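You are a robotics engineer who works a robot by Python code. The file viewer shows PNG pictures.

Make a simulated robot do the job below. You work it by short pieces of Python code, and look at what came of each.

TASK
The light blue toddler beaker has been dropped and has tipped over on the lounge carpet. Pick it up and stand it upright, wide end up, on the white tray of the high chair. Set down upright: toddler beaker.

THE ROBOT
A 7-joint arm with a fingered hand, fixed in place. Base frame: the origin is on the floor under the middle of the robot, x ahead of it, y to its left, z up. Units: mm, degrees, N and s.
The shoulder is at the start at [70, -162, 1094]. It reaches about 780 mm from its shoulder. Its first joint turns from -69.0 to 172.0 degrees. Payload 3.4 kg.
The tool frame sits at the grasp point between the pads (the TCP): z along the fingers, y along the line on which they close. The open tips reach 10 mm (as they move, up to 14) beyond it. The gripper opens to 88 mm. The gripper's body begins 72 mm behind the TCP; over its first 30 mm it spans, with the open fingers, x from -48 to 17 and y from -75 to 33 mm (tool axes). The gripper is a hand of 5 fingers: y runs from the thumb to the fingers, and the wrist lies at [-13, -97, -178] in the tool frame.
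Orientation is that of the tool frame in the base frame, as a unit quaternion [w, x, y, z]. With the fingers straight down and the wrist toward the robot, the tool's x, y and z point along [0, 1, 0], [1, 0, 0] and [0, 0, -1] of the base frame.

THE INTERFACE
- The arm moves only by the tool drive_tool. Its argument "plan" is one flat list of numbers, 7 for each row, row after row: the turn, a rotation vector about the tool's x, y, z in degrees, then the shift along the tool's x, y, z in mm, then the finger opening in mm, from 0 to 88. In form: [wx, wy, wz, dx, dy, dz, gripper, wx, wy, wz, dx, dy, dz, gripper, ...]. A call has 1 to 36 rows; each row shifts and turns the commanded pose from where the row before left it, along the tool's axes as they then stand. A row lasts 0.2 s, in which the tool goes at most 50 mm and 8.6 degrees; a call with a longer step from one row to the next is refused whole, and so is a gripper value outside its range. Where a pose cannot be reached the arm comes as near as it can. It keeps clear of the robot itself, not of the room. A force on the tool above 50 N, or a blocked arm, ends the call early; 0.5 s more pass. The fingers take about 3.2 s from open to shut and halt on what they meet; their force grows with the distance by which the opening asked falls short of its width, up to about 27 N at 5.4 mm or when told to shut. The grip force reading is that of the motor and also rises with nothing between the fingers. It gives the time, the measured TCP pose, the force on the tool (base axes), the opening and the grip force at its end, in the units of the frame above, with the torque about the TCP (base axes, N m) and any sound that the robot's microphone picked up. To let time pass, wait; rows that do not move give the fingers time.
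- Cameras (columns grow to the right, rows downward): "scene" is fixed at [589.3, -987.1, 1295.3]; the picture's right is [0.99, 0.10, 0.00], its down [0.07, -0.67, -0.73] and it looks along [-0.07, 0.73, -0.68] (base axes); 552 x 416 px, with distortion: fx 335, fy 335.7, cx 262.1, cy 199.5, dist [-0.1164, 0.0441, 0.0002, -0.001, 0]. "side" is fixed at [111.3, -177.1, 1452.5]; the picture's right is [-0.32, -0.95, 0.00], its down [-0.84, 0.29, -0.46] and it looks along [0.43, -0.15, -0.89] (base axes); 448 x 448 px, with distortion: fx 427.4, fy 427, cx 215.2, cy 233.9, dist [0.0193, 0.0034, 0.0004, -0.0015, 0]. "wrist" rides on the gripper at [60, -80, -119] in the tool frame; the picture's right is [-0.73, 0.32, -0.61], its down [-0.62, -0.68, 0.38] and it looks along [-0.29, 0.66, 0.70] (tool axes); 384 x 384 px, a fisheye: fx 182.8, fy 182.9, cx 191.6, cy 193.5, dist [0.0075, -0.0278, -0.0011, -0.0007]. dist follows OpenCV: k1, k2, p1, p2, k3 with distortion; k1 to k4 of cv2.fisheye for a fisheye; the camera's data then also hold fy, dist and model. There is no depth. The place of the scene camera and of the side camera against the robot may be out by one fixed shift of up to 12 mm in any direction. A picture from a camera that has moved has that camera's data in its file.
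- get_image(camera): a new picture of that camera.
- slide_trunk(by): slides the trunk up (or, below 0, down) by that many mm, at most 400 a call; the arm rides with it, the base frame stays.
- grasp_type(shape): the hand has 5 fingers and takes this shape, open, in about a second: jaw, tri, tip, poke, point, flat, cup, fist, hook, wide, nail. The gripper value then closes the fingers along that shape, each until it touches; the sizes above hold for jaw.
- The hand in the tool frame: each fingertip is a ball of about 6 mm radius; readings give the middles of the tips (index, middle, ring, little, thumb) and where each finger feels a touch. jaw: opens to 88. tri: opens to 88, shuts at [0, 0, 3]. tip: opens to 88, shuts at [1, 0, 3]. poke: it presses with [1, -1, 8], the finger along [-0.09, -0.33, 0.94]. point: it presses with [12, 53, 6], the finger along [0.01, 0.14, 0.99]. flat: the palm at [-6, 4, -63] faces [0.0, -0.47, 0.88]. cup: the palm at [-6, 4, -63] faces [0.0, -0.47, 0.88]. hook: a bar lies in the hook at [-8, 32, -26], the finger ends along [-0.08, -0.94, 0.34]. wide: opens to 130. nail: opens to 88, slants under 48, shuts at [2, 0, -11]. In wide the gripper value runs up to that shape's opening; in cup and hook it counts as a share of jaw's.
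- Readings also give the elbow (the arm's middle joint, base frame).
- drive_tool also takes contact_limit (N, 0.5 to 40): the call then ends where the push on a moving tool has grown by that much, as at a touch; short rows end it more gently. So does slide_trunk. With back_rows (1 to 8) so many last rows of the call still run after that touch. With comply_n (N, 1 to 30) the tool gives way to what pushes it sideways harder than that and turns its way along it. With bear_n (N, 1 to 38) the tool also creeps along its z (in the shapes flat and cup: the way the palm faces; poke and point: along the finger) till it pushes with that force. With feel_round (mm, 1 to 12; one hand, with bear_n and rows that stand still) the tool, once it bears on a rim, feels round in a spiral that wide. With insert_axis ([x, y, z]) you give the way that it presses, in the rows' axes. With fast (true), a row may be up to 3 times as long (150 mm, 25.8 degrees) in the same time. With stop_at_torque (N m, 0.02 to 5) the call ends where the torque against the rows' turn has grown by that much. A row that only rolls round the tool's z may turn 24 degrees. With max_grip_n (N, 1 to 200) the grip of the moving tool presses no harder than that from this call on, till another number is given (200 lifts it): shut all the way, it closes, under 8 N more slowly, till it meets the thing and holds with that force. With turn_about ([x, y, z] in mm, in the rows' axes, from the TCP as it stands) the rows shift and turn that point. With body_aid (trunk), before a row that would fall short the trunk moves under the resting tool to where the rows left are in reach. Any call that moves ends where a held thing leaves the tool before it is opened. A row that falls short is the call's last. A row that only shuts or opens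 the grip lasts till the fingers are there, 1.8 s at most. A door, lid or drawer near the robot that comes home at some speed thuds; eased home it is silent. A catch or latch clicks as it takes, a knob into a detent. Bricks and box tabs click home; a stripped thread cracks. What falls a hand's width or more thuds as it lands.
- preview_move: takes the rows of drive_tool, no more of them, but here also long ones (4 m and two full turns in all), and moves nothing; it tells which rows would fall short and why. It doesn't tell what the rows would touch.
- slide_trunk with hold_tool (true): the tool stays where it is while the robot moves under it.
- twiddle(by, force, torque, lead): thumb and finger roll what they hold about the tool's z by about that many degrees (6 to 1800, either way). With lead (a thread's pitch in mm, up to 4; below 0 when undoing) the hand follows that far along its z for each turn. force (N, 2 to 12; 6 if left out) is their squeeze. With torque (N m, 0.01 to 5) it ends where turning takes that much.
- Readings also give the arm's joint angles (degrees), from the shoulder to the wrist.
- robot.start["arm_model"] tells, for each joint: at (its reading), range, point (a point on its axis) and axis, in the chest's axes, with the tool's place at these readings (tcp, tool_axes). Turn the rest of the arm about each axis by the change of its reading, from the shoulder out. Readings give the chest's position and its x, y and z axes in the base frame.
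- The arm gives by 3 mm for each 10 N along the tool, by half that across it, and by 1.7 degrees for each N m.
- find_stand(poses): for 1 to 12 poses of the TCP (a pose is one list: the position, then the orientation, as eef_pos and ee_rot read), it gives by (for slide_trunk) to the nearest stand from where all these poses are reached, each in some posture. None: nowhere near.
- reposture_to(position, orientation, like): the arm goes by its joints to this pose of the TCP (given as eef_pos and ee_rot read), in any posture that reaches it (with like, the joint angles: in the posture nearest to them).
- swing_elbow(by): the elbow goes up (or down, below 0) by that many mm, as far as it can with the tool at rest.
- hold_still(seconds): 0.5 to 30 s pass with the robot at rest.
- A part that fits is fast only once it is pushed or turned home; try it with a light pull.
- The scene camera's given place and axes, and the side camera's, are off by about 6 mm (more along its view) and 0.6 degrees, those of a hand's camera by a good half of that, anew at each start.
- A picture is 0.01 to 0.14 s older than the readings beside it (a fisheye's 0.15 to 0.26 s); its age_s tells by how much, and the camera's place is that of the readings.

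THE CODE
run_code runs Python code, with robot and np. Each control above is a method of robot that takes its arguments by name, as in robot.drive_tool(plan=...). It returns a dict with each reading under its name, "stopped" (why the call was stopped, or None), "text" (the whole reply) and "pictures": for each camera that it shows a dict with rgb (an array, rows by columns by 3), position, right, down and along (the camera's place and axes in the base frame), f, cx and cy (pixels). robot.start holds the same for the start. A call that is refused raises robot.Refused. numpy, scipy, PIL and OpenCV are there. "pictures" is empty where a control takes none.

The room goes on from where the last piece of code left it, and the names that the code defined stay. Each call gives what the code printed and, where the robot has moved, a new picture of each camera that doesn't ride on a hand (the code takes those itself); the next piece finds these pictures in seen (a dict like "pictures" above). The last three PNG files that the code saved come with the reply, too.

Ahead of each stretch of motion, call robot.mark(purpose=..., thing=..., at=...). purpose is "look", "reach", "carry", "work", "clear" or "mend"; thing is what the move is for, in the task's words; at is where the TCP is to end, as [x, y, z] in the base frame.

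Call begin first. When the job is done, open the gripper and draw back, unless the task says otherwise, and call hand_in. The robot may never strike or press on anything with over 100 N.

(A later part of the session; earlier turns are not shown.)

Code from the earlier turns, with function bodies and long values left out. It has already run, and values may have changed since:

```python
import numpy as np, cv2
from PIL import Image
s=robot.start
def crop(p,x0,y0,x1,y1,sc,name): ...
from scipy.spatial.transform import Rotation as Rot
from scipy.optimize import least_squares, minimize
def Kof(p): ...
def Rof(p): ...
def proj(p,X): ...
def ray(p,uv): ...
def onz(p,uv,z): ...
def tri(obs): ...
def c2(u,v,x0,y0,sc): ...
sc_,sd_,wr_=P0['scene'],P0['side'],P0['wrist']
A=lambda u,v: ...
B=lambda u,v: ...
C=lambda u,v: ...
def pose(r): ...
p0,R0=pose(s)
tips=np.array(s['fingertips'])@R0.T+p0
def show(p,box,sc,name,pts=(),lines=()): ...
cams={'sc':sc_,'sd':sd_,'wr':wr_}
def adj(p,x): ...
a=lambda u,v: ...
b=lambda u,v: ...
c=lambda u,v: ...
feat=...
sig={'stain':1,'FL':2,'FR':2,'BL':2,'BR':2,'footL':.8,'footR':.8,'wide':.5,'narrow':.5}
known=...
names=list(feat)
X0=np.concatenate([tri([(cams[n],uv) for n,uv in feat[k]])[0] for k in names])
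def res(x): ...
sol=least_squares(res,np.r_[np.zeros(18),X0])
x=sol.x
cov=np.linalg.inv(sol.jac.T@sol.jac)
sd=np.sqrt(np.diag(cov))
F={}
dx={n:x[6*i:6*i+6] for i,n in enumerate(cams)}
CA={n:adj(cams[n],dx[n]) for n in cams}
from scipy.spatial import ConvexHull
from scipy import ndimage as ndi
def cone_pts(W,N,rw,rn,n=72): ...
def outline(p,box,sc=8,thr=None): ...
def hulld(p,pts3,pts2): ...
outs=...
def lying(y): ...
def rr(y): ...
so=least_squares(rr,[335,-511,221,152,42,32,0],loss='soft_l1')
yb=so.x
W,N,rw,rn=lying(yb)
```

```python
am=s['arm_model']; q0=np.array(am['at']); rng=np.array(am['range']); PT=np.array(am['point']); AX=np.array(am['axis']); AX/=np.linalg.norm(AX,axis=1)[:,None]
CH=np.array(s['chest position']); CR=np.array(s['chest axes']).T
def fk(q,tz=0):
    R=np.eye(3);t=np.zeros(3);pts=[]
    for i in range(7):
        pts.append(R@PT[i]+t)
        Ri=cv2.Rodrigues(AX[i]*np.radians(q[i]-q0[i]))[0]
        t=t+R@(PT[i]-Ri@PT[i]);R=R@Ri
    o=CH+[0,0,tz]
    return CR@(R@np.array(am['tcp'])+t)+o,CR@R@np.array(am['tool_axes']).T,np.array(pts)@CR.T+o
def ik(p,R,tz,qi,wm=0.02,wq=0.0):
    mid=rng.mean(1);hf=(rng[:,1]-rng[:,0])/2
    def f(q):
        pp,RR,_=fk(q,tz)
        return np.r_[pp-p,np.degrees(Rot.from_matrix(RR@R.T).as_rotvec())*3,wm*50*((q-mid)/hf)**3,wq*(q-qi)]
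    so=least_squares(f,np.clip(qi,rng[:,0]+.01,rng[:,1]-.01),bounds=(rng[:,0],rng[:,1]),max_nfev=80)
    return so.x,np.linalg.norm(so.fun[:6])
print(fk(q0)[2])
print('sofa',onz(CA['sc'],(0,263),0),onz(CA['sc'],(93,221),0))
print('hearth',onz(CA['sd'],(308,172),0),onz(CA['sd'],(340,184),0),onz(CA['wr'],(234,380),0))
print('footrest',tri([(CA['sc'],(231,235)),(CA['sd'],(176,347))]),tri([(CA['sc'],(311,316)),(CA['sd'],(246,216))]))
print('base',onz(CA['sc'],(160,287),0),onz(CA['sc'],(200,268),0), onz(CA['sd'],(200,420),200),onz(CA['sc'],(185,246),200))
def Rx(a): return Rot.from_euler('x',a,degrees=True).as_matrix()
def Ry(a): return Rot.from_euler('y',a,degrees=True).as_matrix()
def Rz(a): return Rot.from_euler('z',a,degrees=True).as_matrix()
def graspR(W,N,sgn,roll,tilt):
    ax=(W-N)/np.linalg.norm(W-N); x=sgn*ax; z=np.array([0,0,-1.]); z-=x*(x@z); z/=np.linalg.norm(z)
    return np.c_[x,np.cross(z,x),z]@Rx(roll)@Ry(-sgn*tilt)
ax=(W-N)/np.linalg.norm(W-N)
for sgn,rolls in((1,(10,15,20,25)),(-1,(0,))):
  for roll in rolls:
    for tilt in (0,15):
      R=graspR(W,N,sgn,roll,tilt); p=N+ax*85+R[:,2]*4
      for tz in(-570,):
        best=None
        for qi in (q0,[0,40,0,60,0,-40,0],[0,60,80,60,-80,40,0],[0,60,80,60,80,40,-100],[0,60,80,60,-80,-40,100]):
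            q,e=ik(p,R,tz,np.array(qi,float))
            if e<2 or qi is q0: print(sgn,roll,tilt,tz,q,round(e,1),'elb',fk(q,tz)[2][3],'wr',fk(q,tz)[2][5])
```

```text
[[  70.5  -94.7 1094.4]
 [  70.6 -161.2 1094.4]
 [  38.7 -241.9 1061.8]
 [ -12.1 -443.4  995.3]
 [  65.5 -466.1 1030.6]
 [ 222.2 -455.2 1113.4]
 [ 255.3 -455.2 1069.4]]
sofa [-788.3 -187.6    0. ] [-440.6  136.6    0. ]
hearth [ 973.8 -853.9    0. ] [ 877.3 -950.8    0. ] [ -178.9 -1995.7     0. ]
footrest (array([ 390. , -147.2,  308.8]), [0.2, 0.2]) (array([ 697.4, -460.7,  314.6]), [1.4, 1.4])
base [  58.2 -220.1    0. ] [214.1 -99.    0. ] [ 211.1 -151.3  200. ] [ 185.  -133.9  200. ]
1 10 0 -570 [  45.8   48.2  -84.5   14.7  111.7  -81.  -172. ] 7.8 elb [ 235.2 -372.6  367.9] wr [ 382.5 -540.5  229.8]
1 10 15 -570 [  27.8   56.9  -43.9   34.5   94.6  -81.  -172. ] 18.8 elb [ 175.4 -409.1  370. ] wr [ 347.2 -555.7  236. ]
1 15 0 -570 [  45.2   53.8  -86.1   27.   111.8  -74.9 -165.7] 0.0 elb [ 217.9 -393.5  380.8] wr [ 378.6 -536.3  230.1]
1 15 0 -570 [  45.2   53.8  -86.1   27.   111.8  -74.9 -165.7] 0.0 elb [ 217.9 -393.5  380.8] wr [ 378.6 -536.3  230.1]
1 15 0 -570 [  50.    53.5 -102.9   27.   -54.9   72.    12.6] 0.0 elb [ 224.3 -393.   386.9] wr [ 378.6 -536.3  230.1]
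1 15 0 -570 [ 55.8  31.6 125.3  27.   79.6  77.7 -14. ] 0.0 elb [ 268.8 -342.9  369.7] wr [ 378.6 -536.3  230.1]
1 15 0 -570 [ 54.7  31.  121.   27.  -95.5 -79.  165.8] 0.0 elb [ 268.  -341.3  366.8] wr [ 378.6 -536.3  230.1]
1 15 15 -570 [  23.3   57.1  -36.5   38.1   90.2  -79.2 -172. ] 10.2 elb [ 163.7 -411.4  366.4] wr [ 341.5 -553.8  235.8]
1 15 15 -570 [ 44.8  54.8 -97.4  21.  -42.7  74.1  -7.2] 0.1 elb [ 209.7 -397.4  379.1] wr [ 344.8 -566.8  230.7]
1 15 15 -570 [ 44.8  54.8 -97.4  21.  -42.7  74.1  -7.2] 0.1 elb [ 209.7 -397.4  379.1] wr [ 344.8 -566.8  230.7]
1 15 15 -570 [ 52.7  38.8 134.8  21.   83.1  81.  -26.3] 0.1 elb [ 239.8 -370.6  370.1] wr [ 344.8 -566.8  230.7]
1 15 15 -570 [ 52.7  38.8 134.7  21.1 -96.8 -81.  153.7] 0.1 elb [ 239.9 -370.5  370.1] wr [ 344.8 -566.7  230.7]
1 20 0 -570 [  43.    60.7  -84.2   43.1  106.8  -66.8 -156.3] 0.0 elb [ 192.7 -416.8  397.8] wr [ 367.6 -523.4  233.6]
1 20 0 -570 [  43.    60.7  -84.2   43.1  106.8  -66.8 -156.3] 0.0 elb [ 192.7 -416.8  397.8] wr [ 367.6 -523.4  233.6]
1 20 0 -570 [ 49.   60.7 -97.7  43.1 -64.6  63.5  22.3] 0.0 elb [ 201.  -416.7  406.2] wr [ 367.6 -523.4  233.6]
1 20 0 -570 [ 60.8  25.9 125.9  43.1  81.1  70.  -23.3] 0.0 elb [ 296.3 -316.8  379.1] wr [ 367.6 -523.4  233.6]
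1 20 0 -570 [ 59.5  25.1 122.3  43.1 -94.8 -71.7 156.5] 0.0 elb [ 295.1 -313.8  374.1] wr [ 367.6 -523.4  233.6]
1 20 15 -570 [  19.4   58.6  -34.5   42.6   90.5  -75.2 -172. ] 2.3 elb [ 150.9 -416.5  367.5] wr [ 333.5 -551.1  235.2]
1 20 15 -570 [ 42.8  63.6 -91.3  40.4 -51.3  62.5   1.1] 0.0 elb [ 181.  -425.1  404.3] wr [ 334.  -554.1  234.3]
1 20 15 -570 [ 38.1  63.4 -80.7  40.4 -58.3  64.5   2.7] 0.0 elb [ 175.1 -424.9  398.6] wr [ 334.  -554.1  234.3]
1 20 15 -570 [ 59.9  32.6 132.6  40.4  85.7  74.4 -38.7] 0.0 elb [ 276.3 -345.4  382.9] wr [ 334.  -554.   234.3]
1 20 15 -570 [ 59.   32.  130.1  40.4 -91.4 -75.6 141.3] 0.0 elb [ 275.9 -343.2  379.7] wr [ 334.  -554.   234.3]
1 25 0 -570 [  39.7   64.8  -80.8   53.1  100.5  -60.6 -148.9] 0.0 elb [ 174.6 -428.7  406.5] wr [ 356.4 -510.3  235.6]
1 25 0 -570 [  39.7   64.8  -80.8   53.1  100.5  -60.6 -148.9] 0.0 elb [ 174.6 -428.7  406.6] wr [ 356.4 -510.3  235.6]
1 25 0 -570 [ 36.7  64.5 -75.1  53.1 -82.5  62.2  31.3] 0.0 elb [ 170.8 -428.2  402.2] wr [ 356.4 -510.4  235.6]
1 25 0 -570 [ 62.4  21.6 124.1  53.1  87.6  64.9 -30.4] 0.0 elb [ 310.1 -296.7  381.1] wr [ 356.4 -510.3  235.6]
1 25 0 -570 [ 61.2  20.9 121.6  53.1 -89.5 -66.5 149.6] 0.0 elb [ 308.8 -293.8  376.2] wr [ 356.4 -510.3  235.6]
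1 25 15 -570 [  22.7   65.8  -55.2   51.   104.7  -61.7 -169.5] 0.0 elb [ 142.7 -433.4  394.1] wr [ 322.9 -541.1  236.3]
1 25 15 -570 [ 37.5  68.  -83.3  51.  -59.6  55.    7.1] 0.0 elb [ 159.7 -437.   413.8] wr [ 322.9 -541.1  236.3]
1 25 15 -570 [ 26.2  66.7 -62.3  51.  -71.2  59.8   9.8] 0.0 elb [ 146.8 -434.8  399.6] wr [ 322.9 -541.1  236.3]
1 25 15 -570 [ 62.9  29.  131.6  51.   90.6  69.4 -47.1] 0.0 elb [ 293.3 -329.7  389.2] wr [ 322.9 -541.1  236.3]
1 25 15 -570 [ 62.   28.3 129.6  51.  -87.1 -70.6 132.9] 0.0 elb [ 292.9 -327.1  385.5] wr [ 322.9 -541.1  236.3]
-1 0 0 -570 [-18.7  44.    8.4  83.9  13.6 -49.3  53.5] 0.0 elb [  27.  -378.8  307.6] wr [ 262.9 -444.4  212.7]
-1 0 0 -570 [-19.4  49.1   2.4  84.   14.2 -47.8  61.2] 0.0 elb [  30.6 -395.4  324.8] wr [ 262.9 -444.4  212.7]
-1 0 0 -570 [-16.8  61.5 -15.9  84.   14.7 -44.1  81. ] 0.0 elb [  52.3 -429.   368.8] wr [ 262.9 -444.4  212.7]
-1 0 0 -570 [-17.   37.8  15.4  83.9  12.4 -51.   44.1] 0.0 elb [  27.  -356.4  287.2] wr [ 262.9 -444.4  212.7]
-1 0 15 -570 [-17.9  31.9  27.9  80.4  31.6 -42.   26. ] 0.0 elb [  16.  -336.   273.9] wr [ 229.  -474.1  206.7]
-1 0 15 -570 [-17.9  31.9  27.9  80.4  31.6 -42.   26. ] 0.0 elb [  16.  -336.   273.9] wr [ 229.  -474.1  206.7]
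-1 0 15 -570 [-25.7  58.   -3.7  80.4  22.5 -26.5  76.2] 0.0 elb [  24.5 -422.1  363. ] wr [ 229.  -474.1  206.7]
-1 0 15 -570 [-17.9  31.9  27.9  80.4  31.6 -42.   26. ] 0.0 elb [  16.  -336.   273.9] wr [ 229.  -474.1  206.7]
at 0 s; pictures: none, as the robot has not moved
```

```python
def placeR(sgn,psi,tilt):
    x=np.array([0,0,sgn*1.]); z=np.array([np.cos(np.radians(psi)),np.sin(np.radians(psi)),0])
    return np.c_[x,np.cross(z,x),z]@Ry(-sgn*tilt)
def quat(R):
    q=Rot.from_matrix(R).as_quat(); return [float(q[3]),float(q[0]),float(q[1]),float(q[2])]
def rows_from(p,R,poses,g):
    out=[]
    for i,(p1,R1) in enumerate(poses):
        w=np.degrees(Rot.from_matrix(R.T@R1).as_rotvec()); d=R.T@(p1-p)
        out+= [float(v) for v in np.r_[w,d,g[i] if hasattr(g,'__len__') else g]]; p,R=p1,R1
    return out
def lin(p,R,p1,R1,n):
    rv=Rot.from_matrix(R.T@R1).as_rotvec()
    return [(p+(p1-p)*t,R@Rot.from_rotvec(rv*t).as_matrix()) for t in np.linspace(0,1,n+1)[1:]]
for sgn,roll,tilt in((1,22,5),(-1,0,8)):
    Rg=graspR(W,N,sgn,roll,tilt); pg=N+ax*88+Rg[:,2]*4
    qg,e=ik(pg,Rg,-570,q0); print('grasp',sgn,qg,e)
    for psi in ((-10,10,30,50) if sgn>0 else (-70,-50,-30,-10)):
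        for tz in (-50,60):
            q,e=ik(np.array([535,-250,825.]),placeR(sgn,psi,tilt),tz,qg,wq=0.003); print('  ',psi,tz,q,round(e,1),'elb',fk(q,tz)[2][3],'wr',fk(q,tz)[2][5])
    up=np.array([0,0,570.]); pre=pg-Rg[:,2]*100
    r=robot.preview_move(plan=rows_from(p0,R0,lin(p0,R0,pre+up,Rg,18)+lin(pre+up,Rg,pg+up,Rg,3),88)); print(r)
    print(robot.find_stand(poses=[list(map(float,pg))+quat(Rg)]))
```

```text
grasp 1 [  36.8   64.   -75.5   47.7  105.7  -63.9 -159.6] 0.014370175093134173
   -10 -50 [  17.    36.8  -44.6  103.8  -56.1  -81.  -172. ] 52.7 elb [ 165.8 -330.4  802.4] wr [ 366.9 -163.3  778.2]
   -10 60 [  13.8   23.6  -41.6   85.7  -62.4  -81.  -172. ] 12.7 elb [ 160.5 -267.6  877.2] wr [ 374.8 -129.7  813.9]
   10 -50 [  32.2   55.4  -66.4  116.1  -37.1  -81.  -172. ] 11.1 elb [ 185.3 -400.7  884. ] wr [ 341.3 -198.8  821.9]
   10 60 [  11.6   37.9  -46.4   95.9  -55.9  -67.1 -171.1] 0.0 elb [ 141.5 -334.7  907.1] wr [ 342.6 -185.6  827.9]
   30 -50 [  45.4   66.8  -83.9  116.1  -40.1  -62.8 -159.5] 0.0 elb [ 178.  -434.   942.9] wr [ 332.2 -255.3  827.9]
   30 60 [  25.7   54.2  -71.1   94.9  -58.4  -56.4 -149. ] 0.0 elb [ 166.8 -395.9  975.7] wr [ 332.2 -255.3  827.9]
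   50 -50 [  43.8   72.6  -80.2  107.   -63.6  -35.1 -136.6] 0.0 elb [ 156.8 -447.5  961.7] wr [ 346.2 -324.3  827.9]
   50 60 [  27.    58.6  -70.1   85.8  -88.6  -36.9 -119.2] 0.0 elb [ 162.8 -410.8  994.8] wr [ 346.2 -324.3  827.9]
{'stopped': None, 'text': 'would fall short: row 19, 20, 21 (row 19: joint 1 at its end (1 is at the shoulder); short by 29.0 mm and 0.0 degrees; another posture of the arm reaches the last pose; with body_aid the robot looks for a place from which the rows are in reach)\nfingertips at the last pose, as now bent (base frame): [[293.0, -490.0, 586.0], [303.0, -480.0, 585.0], [312.0, -470.0, 588.0], [318.0, -458.0, 604.0], [359.0, -553.0, 624.0]]', 'would fall short': 'row 19, 20, 21 (row 19: joint 1 at its end (1 is at the shoulder); short by 29.0 mm and 0.0 degrees; another posture of the arm reaches the last pose; with body_aid the robot looks for a place from which the rows are in reach)', 'fingertips at the last pose, as now bent (base frame)': [[293.0, -490.0, 586.0], [303.0, -480.0, 585.0], [312.0, -470.0, 588.0], [318.0, -458.0, 604.0], [359.0, -553.0, 624.0]], 'pictures': {}}
{'stopped': None, 'text': 'by: None', 'by': None, 'pictures': {}}
grasp -1 [-19.1  36.1  21.1  82.5  22.1 -44.6  37.5] 0.0008861788308058613
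   -70 -50 [ 10.5   2.5 -10.7 112.8 -51.5 -58.3 -40. ] 0.0 elb [ 154.4 -169.4  745.8] wr [ 384.3 -119.3  862.2]
   -70 60 [  6.5   7.4 -16.7  94.3 -66.1 -52.  -11. ] 0.0 elb [ 132.5 -192.9  852. ] wr [ 384.3 -119.3  862.2]
   -50 -50 [  5.   20.5 -12.  121.  -25.8 -50.  -42.8] 0.0 elb [ 124.  -263.9  756.5] wr [ 348.7 -178.7  862.2]
   -50 60 [  1.5  23.7 -21.1 102.3 -51.2 -38.4 -10.6] 0.0 elb [ 105.  -276.2  868.3] wr [ 348.7 -178.7  862.2]
   -30 -50 [  5.3  49.5 -22.1 121.  -15.5 -34.  -22.3] 0.0 elb [ 116.1 -389.   838.7] wr [ 335.6 -246.7  862.2]
   -30 60 [ -1.8  35.3 -19.  102.3 -41.7 -15.8  -9.8] 0.0 elb [  89.6 -332.3  896.2] wr [ 335.6 -246.7  862.2]
   -10 -50 [  7.3  63.7 -26.5 112.9 -17.7  -5.1  -8.1] 0.0 elb [ 114.8 -432.6  900.6] wr [ 346.5 -315.1  862.2]
   -10 60 [  0.3  44.8 -19.5  94.5 -28.   10.6 -16.1] 0.0 elb [  98.8 -371.9  928.4] wr [ 346.5 -315.1  862.2]
{'stopped': None, 'text': 'every row is in reach\nfingertips at the last pose, as now bent (base frame): [[362.0, -551.0, 605.0], [352.0, -561.0, 603.0], [341.0, -571.0, 605.0], [330.0, -578.0, 620.0], [293.0, -480.0, 605.0]]', 'every row is in reach': '', 'fingertips at the last pose, as now bent (base frame)': [[362.0, -551.0, 605.0], [352.0, -561.0, 603.0], [341.0, -571.0, 605.0], [330.0, -578.0, 620.0], [293.0, -480.0, 605.0]], 'pictures': {}}
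{'stopped': None, 'text': 'by: -500.0', 'by': -500.0, 'pictures': {}}
at 0 s; pictures: scene, side
```

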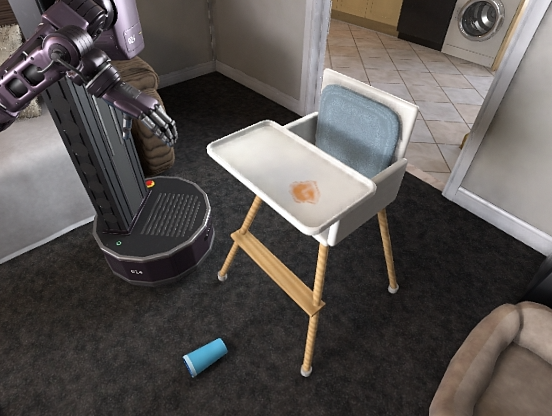

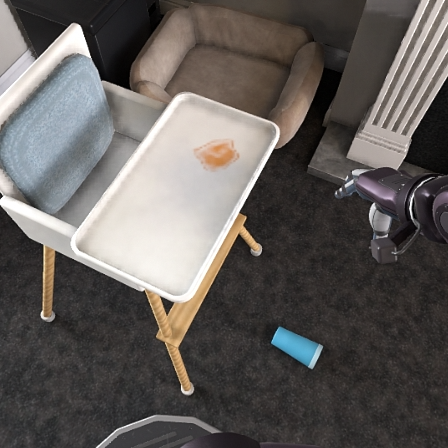

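```python
for uv in[(408,725),(415,850),(490,912),(612,890),(640,835),(720,770)]:
    print([ (R0.T@(onz(CA['sd'],c2(*uv,320,150,8),z)-p0)) for z in (1050,1080)])
Rg=graspR(W,N,-1,0,3); pg=N+ax*72+Rg[:,2]*4
pre=pg+[0,0,85.]; up=np.array([0,0,520.])
pv=robot.preview_move(plan=rows_from(p0,R0,lin(p0,R0,pre+up,Rg,12)+lin(pre+up,Rg,pg+up-[0,0,10],Rg,3),88)); print(pv['text'])
def brief(r):
    print(r['text'])
if 'every row' in pv['text']:
    robot.mark(purpose='reach',thing='toddler beaker',at=[float(v) for v in pg])
    r=robot.slide_trunk(by=-400); print(r['stopped'])
    if r['stopped'] is None:
        r=robot.slide_trunk(by=-120)
    brief(r)
    w1=robot.get_image(camera='wrist')['pictures']['wrist']; r1=r
    show(w1,(0,0,384,384),2,'c.png',lines=cone_pts(W,N,rw,rn))
```

```text
[array([  61.3,  -69.9, -116.6]), array([  77.3,  -80.3, -146.6])]
[array([  68.9,  -85.9, -116.6]), array([  84.3,  -95.1, -146.6])]
[array([  64.2,  -96.5, -116.6]), array([  80. , -104.9, -146.6])]
[array([  48.4,  -98.8, -116.6]), array([  65.4, -107. , -146.6])]
[array([  41.3,  -93.2, -116.6]), array([  58.8, -101.8, -146.6])]
[array([  27.1,  -88.5, -116.6]), array([  45.7,  -97.4, -146.6])]
every row is in reach
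fingertips at the last pose, as now bent (base frame): [[374.0, -542.0, 543.0], [364.0, -552.0, 542.0], [353.0, -561.0, 545.0], [342.0, -568.0, 561.0], [305.0, -470.0, 544.0]]
None
clock: 7.2
eef_pos: [318.3, -445.2, 414.0]
ee_rot: [0.001, 0.707, 0.707, 0.001]
wrist_force: [0.7, 0.0, 0.4]
wrist_torque: [-0.02, 0.03, -0.02]
grip_width: 87.9
grasp_force: 0.0
shape: jaw
fingertips: [[5.8, 48.9, 2.0], [-9.1, 50.7, 3.1], [-22.3, 49.6, 0.3], [-36.4, 47.8, -16.4], [0.0, -49.3, 0.6]]
joint angles: [-44.0, 60.5, 68.9, 121.1, 79.2, -81.0, 3.1]
elbow: [-10.1, -444.6, 475.6]
trunk travel left (down, up): [-61.0, 879.0]
chest position: [-0.6, -1.2, 576.3]
chest axes: [[1.0, 0.0, 0.0004], [0.0, 1.0, 0.0025], [-0.0004, -0.0025, 1.0]]
at 7 s; pictures: scene, side, c.png
```

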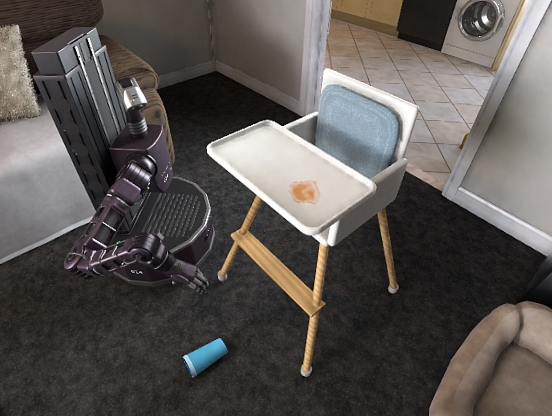

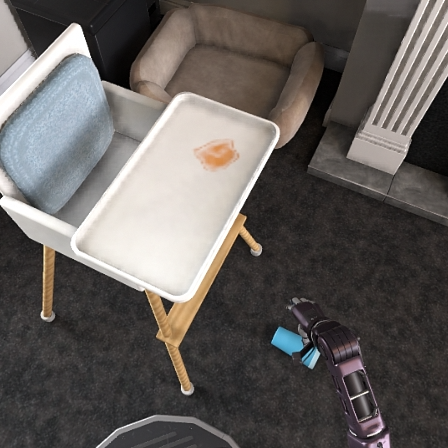

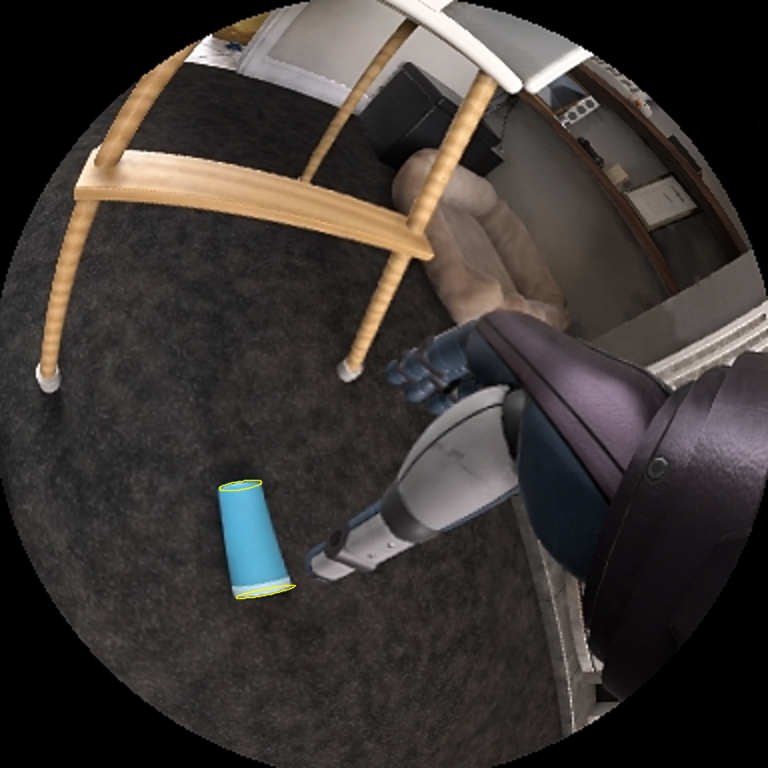

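```python
def wadj(w,r):
    p,R=pose(r); d=dx['wr']; return adj(w,np.r_[R@R0.T@d[:3],R@R0.T@d[3:]])
CA['w1']=wadj(w1,r1); outs['w1']=outline(w1,(100,230,151,305),thr=120)
so=least_squares(rr,yb,loss='soft_l1'); print(so.x,np.std(so.fun)); yb=so.x
W,N,rw,rn=lying(yb); ax=(W-N)/np.linalg.norm(W-N)
Rg=graspR(W,N,-1,0,3); pg=N+ax*72+Rg[:,2]*4; pre=pg+[0,0,75.]
def ease(n,a=0.25):
    t=np.linspace(0,1,1001); v=np.minimum(1,np.minimum(t,1-t)/a+0.08); c=np.cumsum(v); c=(c-c[0])/(c[-1]-c[0])
    return np.interp(np.linspace(0,1,n+1)[1:],t,c)
def bez(cp,t):
    cp=[np.array(c,float) for c in cp]
    while len(cp)>1: cp=[a*(1-t)+b*t for a,b in zip(cp[:-1],cp[1:])]
    return cp[0]
def curve(cp,Ra,Rb,n,t0=0,t1=1):
    rv=Rot.from_matrix(Ra.T@Rb).as_rotvec()
    return [(bez(cp,t),Ra@Rot.from_rotvec(rv*np.clip((t-t0)/(t1-t0),0,1)).as_matrix()) for t in ease(n)]
def mx(plan):
    a=np.array(plan).reshape(-1,7); return np.linalg.norm(a[:,:3],axis=1).max(),np.linalg.norm(a[:,3:6],axis=1).max()
p,R=pose(r1)
plan=rows_from(p,R,curve([p,pre+[0,0,110],pre],R,Rg,10),88); print(mx(plan))
pv=robot.preview_move(plan=plan); print(pv['text'])
if 'every row' in pv['text']:
    robot.mark(purpose='reach',thing='toddler beaker',at=[float(v) for v in pg])
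    r2=robot.drive_tool(plan=plan); brief(r2); print(pre)
    w2=robot.get_image(camera='wrist')['pictures']['wrist']
    show(wadj(w2,r2),(60,110,300,350),4,'c.png',lines=cone_pts(W,N,rw,rn))
```

```text
[ 332.9 -510.9  220.9  151.1   41.5   31.2   -0.2] 0.31582041633259733
(np.float64(6.2310841514026984), np.float64(47.08445970753384))
every row is in reach
fingertips at the last pose, as now bent (base frame): [[371.0, -543.0, 105.0], [361.0, -552.0, 105.0], [350.0, -562.0, 108.0], [339.0, -568.0, 124.0], [302.0, -471.0, 107.0]]
clock: 9.7
eef_pos: [335.3, -509.3, 106.9]
ee_rot: [0.001, 0.936, 0.351, -0.008]
wrist_force: [0.5, 0.3, 1.2]
wrist_torque: [0.01, 0.02, 0.02]
grip_width: 88.0
grasp_force: 0.1
shape: jaw
fingertips: [[5.8, 48.9, 2.0], [-9.1, 50.7, 3.1], [-22.3, 49.6, 0.3], [-36.4, 47.8, -16.4], [0.0, -49.3, 0.6]]
joint angles: [-18.1, 37.7, 18.4, 89.5, 15.5, -54.5, 43.3]
elbow: [22.0, -358.4, 339.6]
joints allow a turn about the tool's z of: [40.0, -40.0]
trunk travel left (down, up): [-61.0, 879.0]
chest position: [0.4, -1.3, 573.5]
chest axes: [[1.0, 0.0, 0.0003], [0.0, 1.0, 0.0023], [-0.0003, -0.0023, 1.0]]
[ 335.5 -508.7  106.8]
at 10 s; pictures: scene, side, c.png
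```

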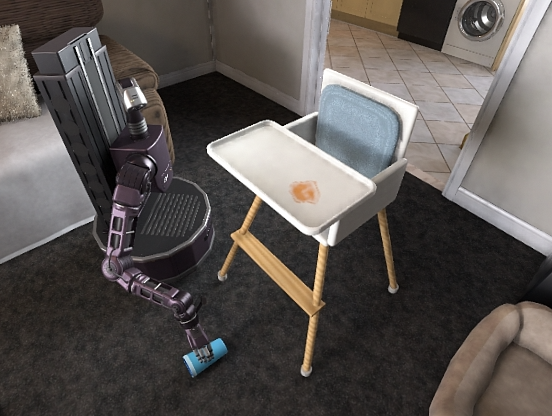

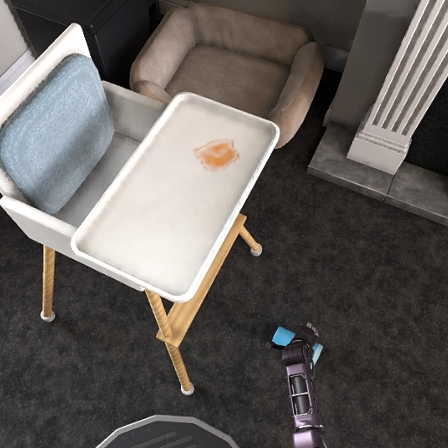

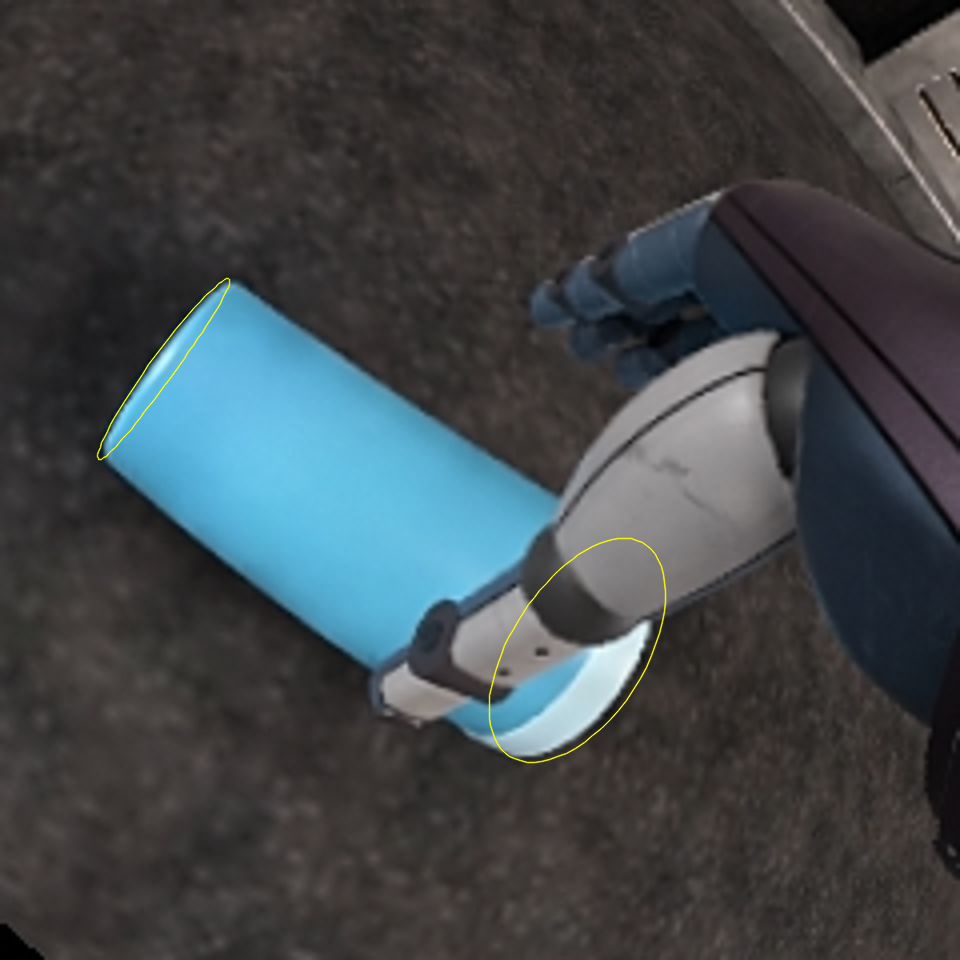

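```python
CA['w2']=wadj(w2,r2)
outs['w2']=np.array([c2(u,v,60,110,4) for u,v in [(240,285),(300,325),(400,393),(500,459),(550,491),(110,464),(200,538),(300,615),(360,660),(150,362),(185,316),(120,412),(480,742),(540,756),(590,725),(630,675),(648,630)]]*4)
so=least_squares(rr,yb,loss='soft_l1'); print(so.x,np.std(so.fun)); yb=so.x
W,N,rw,rn=lying(yb); ax=(W-N)/np.linalg.norm(W-N)
Rg=graspR(W,N,-1,0,3); pg=N+ax*72+Rg[:,2]*4; print(pg)
p,R=pose(r2)
plan=rows_from(p,R,curve([p,pg+[0,0,45],pg+[0,0,25],pg],R,Rg,6,0,.5),88); print(mx(plan))
robot.mark(purpose='reach',thing='toddler beaker',at=[float(v) for v in pg])
r3=robot.drive_tool(plan=plan); brief(r3)
w3=robot.get_image(camera='wrist')['pictures']['wrist']
show(wadj(w3,r3),(60,90,320,350),3,'b.png',lines=cone_pts(W,N,rw,rn))
if r3['stopped'] is None and np.linalg.norm(r3['wrist_force'])<4:
    r4=robot.drive_tool(plan=[0,0,0,0,0,0,0],max_grip_n=14); brief(r4)
    w4=robot.get_image(camera='wrist')['pictures']['wrist']
    show(wadj(w4,r4),(60,90,320,350),3,'c.png',lines=cone_pts(W,N,rw,rn))
```

```text
[ 333.3 -510.8  220.6  150.7   41.1   31.8   -3. ] 0.46424355988621135
[ 335.9 -508.7   29.2]
(np.float64(0.28798624470573175), np.float64(17.28287666214985))
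clock: 11.3
eef_pos: [335.3, -507.7, 30.3]
ee_rot: [0.005, 0.938, 0.347, -0.003]
wrist_force: [-0.6, 0.3, 0.9]
wrist_torque: [0.01, 0.02, 0.0]
grip_width: 88.0
grasp_force: 0.0
shape: jaw
fingertips: [[5.8, 48.9, 2.0], [-9.1, 50.7, 3.1], [-22.3, 49.6, 0.3], [-36.4, 47.8, -16.4], [0.0, -49.3, 0.6]]
joint angles: [-10.6, 32.2, 13.6, 70.5, 9.6, -39.7, 42.1]
elbow: [51.2, -330.3, 314.1]
joints allow a turn about the tool's z of: [20.0, -30.0]
trunk travel left (down, up): [-61.0, 879.0]
chest position: [0.5, -1.3, 573.5]
chest axes: [[1.0, 0.0, 0.0002], [0.0, 1.0, 0.0022], [-0.0002, -0.0022, 1.0]]
clock: 13.0
eef_pos: [335.2, -508.2, 30.2]
ee_rot: [0.005, 0.938, 0.347, -0.003]
wrist_force: [0.7, 0.6, 0.2]
mean force: [0.06, -0.17, 0.26]
wrist_torque: [-0.03, 0.03, 0.03]
grip_width: 61.3
grasp_force: 13.8
shape: jaw
fingertips: [[5.2, 35.9, 3.4], [-8.5, 36.9, 3.2], [-23.2, 36.2, 0.1], [-35.8, 38.6, -12.0], [1.7, -39.3, 1.9]]
touch: [[4.8, 32.7, 3.6], [-9.3, 32.7, 2.6], [-23.6, 32.7, -0.3], [-37.6, 33.7, -15.9], [0.7, -34.5, 2.1]]
joint angles: [-10.5, 32.3, 13.6, 70.4, 9.6, -39.6, 42.0]
elbow: [51.2, -330.3, 314.1]
joints allow a turn about the tool's z of: [20.0, -30.0]
trunk travel left (down, up): [-61.0, 879.0]
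chest position: [0.5, -1.2, 573.5]
chest axes: [[1.0, 0.0, 0.0003], [0.0, 1.0, 0.0021], [-0.0003, -0.0021, 1.0]]
at 13 s; pictures: scene, side, b.png, c.png
```

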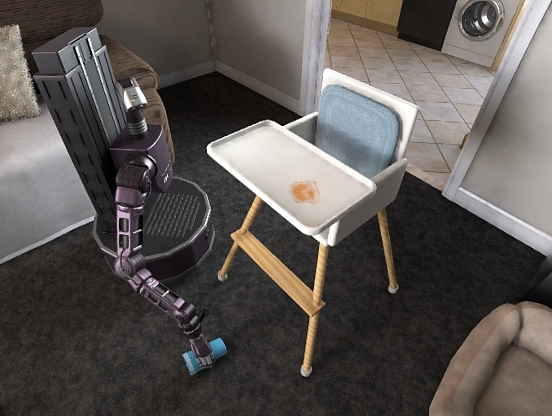

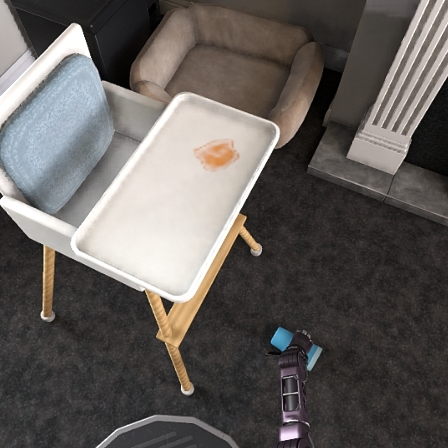

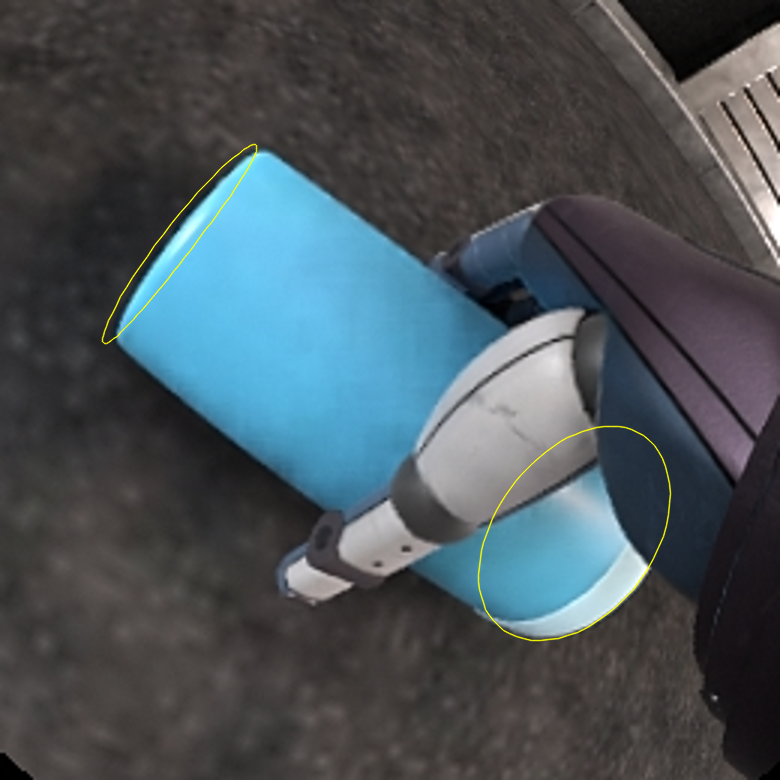

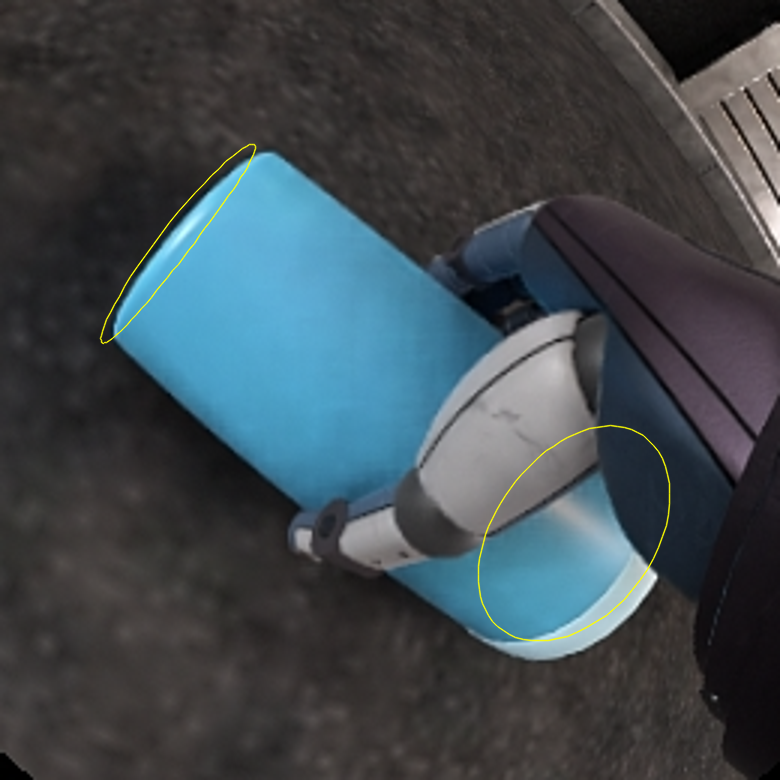

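```python
# tray outer outline from side camera at rim height
tr=[onz(CA['sd'],c2(u,v,50,70,4),746) for u,v in[(583,890),(700,680),(800,490),(915,275)]]; tr=np.array(tr); print(tr)
tr2=np.array([onz(CA['sc'],c2(u,v,190,60,4),746) for u,v in[(80,368),(250,505),(450,668)]]); print(tr2)
e=tr[-1]-tr[0]; e/=np.linalg.norm(e); nin=np.array([-e[1],e[0],0]); E0=tr[0]
print(e,nin,(tr2-E0)@nin,[(k,round((F[k]-E0)@e),round((F[k]-E0)@nin)) for k in('FL','FR','BL','BR','stain')])
spot=E0+e*165+nin*95; spot[2]=735; print('spot',spot)
p,R=pose(r4); q4=np.array(r4['joint angles'])
for dz,mid,psim,psi in((400,[400,-480,480],-45,-15),(520,[400,-470,360],-45,-15)):
    mid=np.array(mid,float); Rm=placeR(-1,psim,3); Rp=placeR(-1,psi,3)
    c1=curve([p,p+[0,0,250],mid-[0,0,120],mid],R,Rm,20,0.08,1)
    pp=spot+[0,0,72-dz]
    c2_=curve([mid,np.r_[pp[:2],mid[2]],pp],Rm,Rp,12)
    plan=rows_from(p,R,c1+c2_,0); print(mx(plan)); print(robot.preview_move(plan=plan)['text'])
    q=q4.copy()
    for i,(a_,b_) in enumerate(c1+c2_):
        q,er=ik(a_,b_,-520,q,wm=0.005,wq=0.02)
        if i%4==3: print(i,a_,q,round(er,1),fk(q,-520)[2][3])
    print('cam in from edge',(pp+Rp@np.array([64,-89,-129])-E0)@nin,'mid',(mid-E0)@nin)
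```

```text
[[ 361.6 -215.3  746. ]
 [ 440.6 -296.4  746. ]
 [ 522.1 -376.5  746. ]
 [ 626.5 -480.4  746. ]]
[[ 369.7 -220.8  746. ]
 [ 507.2 -357.   746. ]
 [ 632.6 -482.3  746. ]]
[ 0.7 -0.7  0. ] [0.7 0.7 0. ] [1.8 2.8 3. ] [('FL', -16, 11), ('FR', 401, 15), ('BL', -20, 239), ('BR', 398, 240), ('stain', 294, 98)]
spot [ 545.4 -264.9  735. ]
(np.float64(8.301076404775658), np.float64(42.99553405989851))
every row is in reach
fingertips at the last pose, as now bent (base frame): [[560.0, -232.0, 401.0], [561.0, -231.0, 415.0], [559.0, -231.0, 429.0], [549.0, -226.0, 442.0], [540.0, -304.0, 404.0]]
3 [ 337.9 -507.   114.7] [-19.3  36.7  18.4  92.   10.8 -53.1  42.7] 0.0 [  16.2 -353.   336.7]
7 [ 355.6 -499.3  250.2] [-30.7  44.9  22.6 117.6  -1.  -59.2  34.1] 0.0 [ -14.3 -387.3  379.6]
11 [ 379.7 -488.8  351.7] [-41.4  52.9  30.3 128.2  -9.  -51.2  20.7] 0.0 [ -26.5 -416.3  426.9]
15 [ 397.4 -481.1  437.7] [-56.8  56.9  48.4 129.9  -9.6 -30.6   3.1] 0.0 [ -45.1 -431.9  476.2]
19 [ 400. -480.  480.] [-66.   57.5  61.1 128.   -2.2 -17.  -10.8] 0.0 [ -55.9 -435.4  503. ]
23 [ 471.9 -373.6  473.9] [-44.2  73.2  34.  132.5 -12.2 -31.2  -1.8] 0.0 [  36.  -461.6  504.8]
27 [ 533.4 -282.7  443. ] [-57.6 107.7  25.8 125.1 -44.6 -46.2  46.3] 0.0 [ 173.6 -451.8  609.3]
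31 [ 545.4 -264.9  407. ] [-65.5 113.5  25.3 116.9 -62.4 -46.2  63.5] 0.0 [ 203.6 -439.7  606.5]
cam in from edge -48.18695282133292 mid -159.93940565460204
(np.float64(8.301076404775658), np.float64(41.636791954718106))
every row is in reach
fingertips at the last pose, as now bent (base frame): [[560.0, -232.0, 280.0], [561.0, -231.0, 294.0], [559.0, -231.0, 309.0], [548.0, -226.0, 322.0], [539.0, -304.0, 284.0]]
3 [ 337.9 -506.6  109.7] [-18.9  36.3  18.   91.1  10.3 -52.3  42.7] 0.0 [  17.3 -351.3  335. ]
7 [ 355.6 -496.2  212.4] [-28.4  41.1  18.3 112.3  -6.7 -54.2  35.3] 0.0 [ -13.3 -371.1  361.9]
11 [ 379.7 -482.   269.3] [-34.2  44.7  16.7 117.7 -25.7 -42.8  26.9] 0.0 [ -27.2 -384.2  382.1]
15 [ 397.4 -471.5  322.6] [-41.6  47.6  22.6 117.7 -43.8 -23.6  20.8] 0.0 [ -42.4 -396.9  407.2]
19 [ 400. -470.  360.] [-46.2  48.3  31.3 117.9 -50.1 -10.9  17.7] 0.0 [ -52.8 -401.9  422.4]
23 [ 471.9 -368.5  353.9] [-25.8  58.6   3.5 120.3 -44.1 -23.4  10.4] 0.0 [  26.9 -425.7  418.3]
27 [ 533.4 -281.9  323. ] [ -1.9  51.9 -18.2 110.2 -43.2 -13.6   3.1] 0.0 [  91.3 -398.9  376.1]
31 [ 545.4 -264.9  287. ] [ -1.   42.6 -12.9  99.4 -47.    6.2  -0.4] 0.0 [  94.4 -365.7  342.2]
cam in from edge -48.18695282133292 mid -152.8707987159557
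at 13 s; pictures: scene, side
```

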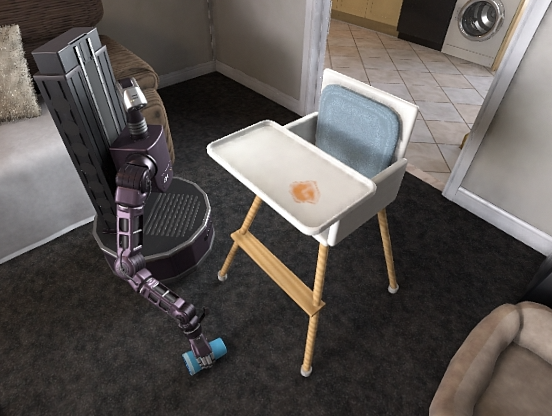

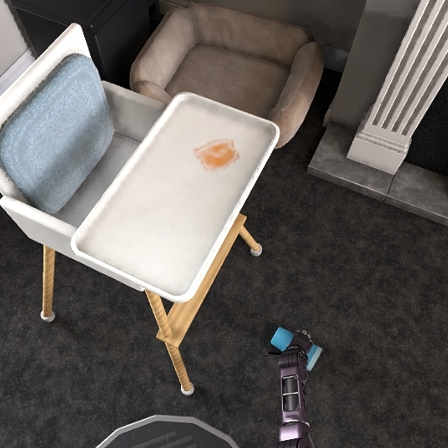

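```python
def uprightR(at,psi):
    Rb=placeR(-1,psi,3); a=Rb@(at/np.linalg.norm(at)); v=np.cross(a,[0,0,1.])
    return Rot.from_rotvec(v/np.linalg.norm(v)*np.arcsin(np.linalg.norm(v))).as_matrix()@Rb
at=np.array([-1,-0.06,-0.06])
mid=np.array([400,-470,360.]); Rm=uprightR(at,-45)
plan=rows_from(p,R,curve([p,p+[0,0,230],mid-[0,0,110],mid],R,Rm,21,0.08,1),0); print(mx(plan))
robot.mark(purpose='carry',thing='toddler beaker',at=[float(v) for v in spot+[0,0,72]])
r5=robot.drive_tool(plan=plan); brief(r5)
w5=robot.get_image(camera='wrist')['pictures']['wrist']
show(wadj(w5,r5),(60,90,320,350),3,'c.png')
```

```text
(np.float64(8.022814043502628), np.float64(28.972570911303578))
clock: 15.0
eef_pos: [357.1, -495.9, 207.9]
ee_rot: [0.245, 0.805, 0.527, -0.117]
wrist_force: [0.3, 0.4, -0.2]
wrist_torque: [-0.02, 0.03, 0.0]
grip_width: 26.5
grasp_force: 0.1
shape: jaw
fingertips: [[5.2, 17.7, 2.4], [-10.2, 24.3, 3.4], [-22.9, 28.8, 0.1], [-35.0, 30.8, -9.2], [-0.2, -14.6, 1.6]]
joint angles: [-28.0, 42.6, 16.2, 111.7, -7.3, -54.8, 35.5]
elbow: [-8.0, -378.1, 364.4]
joints allow a turn about the tool's z of: [30.0, -130.0]
trunk travel left (down, up): [-61.0, 879.0]
chest position: [0.4, -1.2, 573.9]
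chest axes: [[1.0, 0.0, 0.0004], [0.0, 1.0, 0.0021], [-0.0004, -0.0021, 1.0]]
heard: thud
stopped in row 9: the held thing left the tool; the commanded pose is now the measured one
at 15 s; pictures: scene, side, c.png
```

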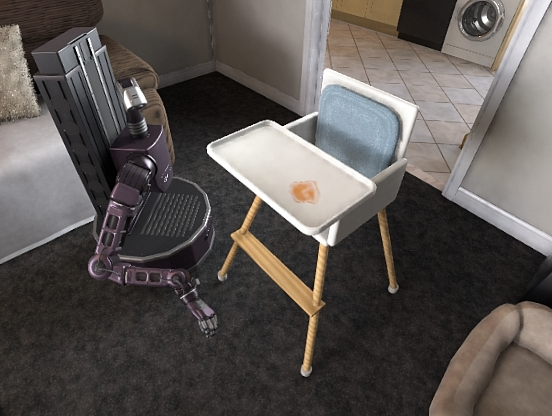

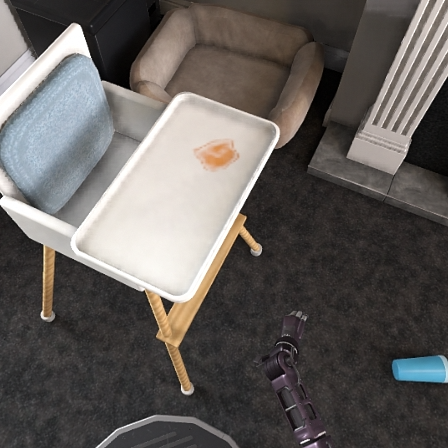

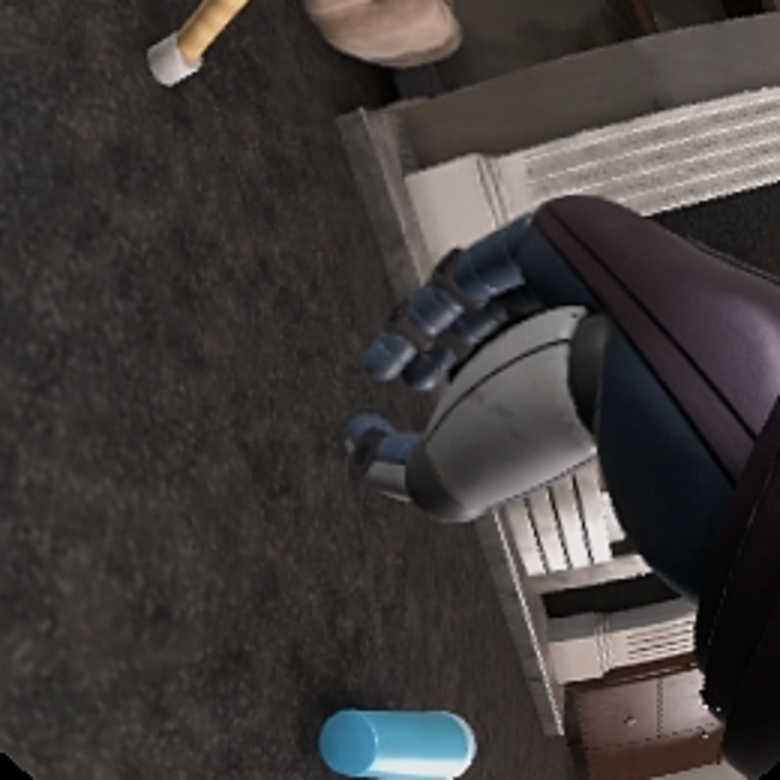

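```python
g=lambda n:robot.get_image(camera=n)['pictures'][n]
sd6=adj(g('side'),dx['sd']); w6=wadj(g('wrist'),r5)
print(onz(sd6,(393,369),31),onz(sd6,(446,369),41))
show(sd6,(368,330,448,410),10,'a.png'); show(w6,(130,290,260,384),7,'b.png'); show(w6,(0,0,384,384),2,'c.png')
```

```text
[ 168.6 -774.4   31. ] [ 115.6 -926.7   41. ]
at 17 s; pictures: a.png, b.png, c.png
```

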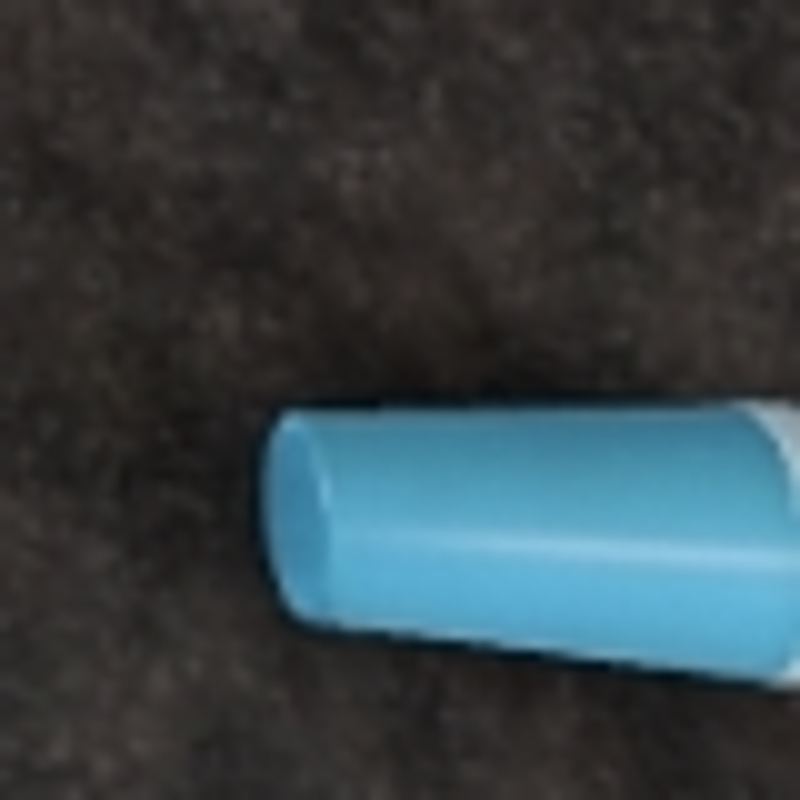

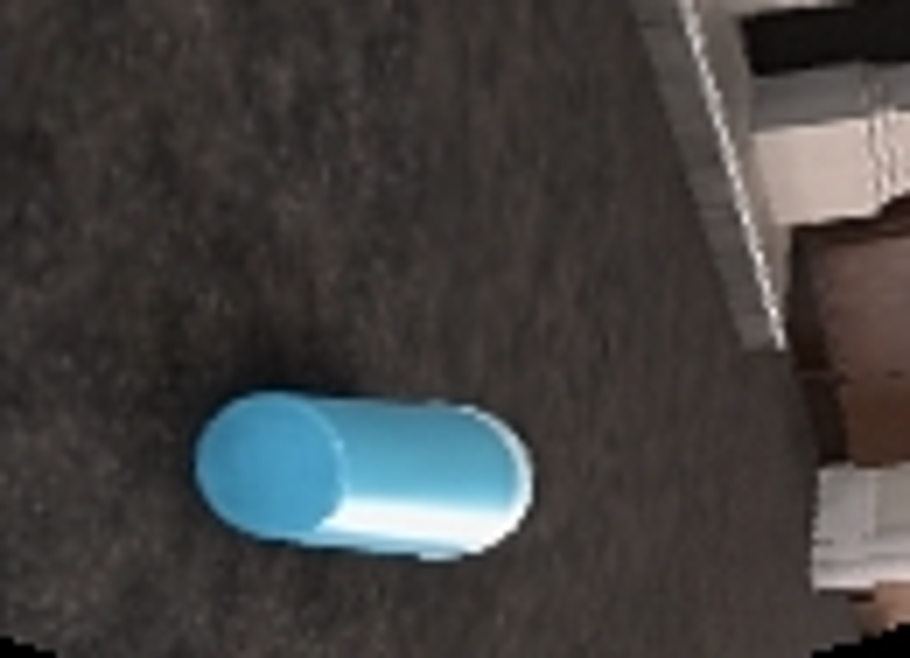

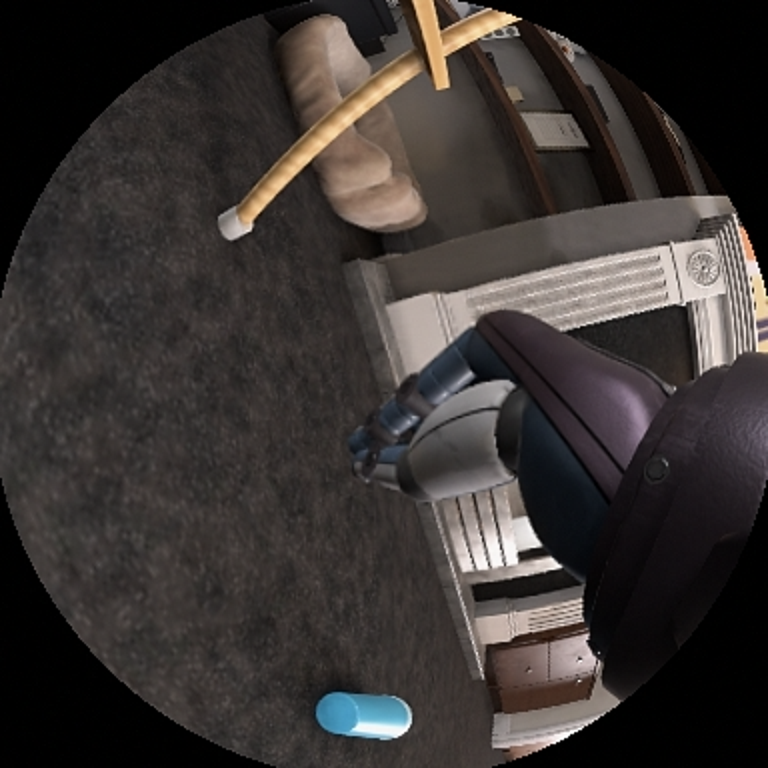

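```python
o1=outline(sd6,(380,345,448,395),thr=110); o1=o1[o1[:,0]<445.5]
o2=outline(w6,(150,335,215,376),thr=115)
def rr2(y,obs):
    pts=np.vstack(cone_pts(*lying(np.r_[y[:3],149.5,40.8,31,0])))
    return np.concatenate([hulld(c_,pts,o) for c_,o in obs])
for obs in([(sd6,o1)],[(w6,o2)],[(sd6,o1),(w6,o2)]):
    so=least_squares(rr2,[140,-850,250],args=(obs,),loss='soft_l1'); print(so.x,np.std(so.fun))
yb2=np.r_[so.x,149.5,40.8,31,0]; W2,N2,rw,rn=lying(yb2); ax2=(W2-N2)/np.linalg.norm(W2-N2); print(W2,N2)
S=np.array([70.9,-160.2,513.]); 
for d in(0,20,40,60,75): print(d,np.linalg.norm(N2+ax2*d-S))
# max reach
for q4_ in (2,5,10,15,20,25):
    q=q0.copy(); q[3]=q4_; _,_,pts=fk(q); print(q4_,np.linalg.norm(pts[5]-pts[1]))
pp,RR,pts=fk(q0); print('wrist in tool',RR.T@(pts[5]-pp))
for rr_ in(r2,r4,r5):
    print(fk(np.array(rr_['joint angles']),rr_['chest position'][2]-CH[2])[0],rr_['eef_pos'])
```

```text
[ 104.6 -838.6  249.5] 0.5376513619118188
[ 104.4 -836.   247.8] 0.36455114475210015
[ 104.4 -837.8  248.6] 0.5702900764636376
[  77.1 -907.2   40.7] [ 131.7 -768.3   30.9]
0 778.4106320088463
20 791.6864860126324
40 805.2402574670797
60 819.0581495573239
75 829.586967978181
2 570.9441268090089
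5 571.9830707338979
10 572.8493555471208
15 572.6327528301454
20 571.3336832698881
25 568.9546714508376
wrist in tool [ -12.6  -96.9 -177.9]
[ 336.1 -507.8  107.7] [335.3, -509.3, 106.9]
[ 336.4 -508.1   30.3] [335.2, -508.2, 30.2]
[ 357.5 -494.5  208.1] [357.1, -495.9, 207.9]
at 17 s; pictures: none, as the robot has not moved
```

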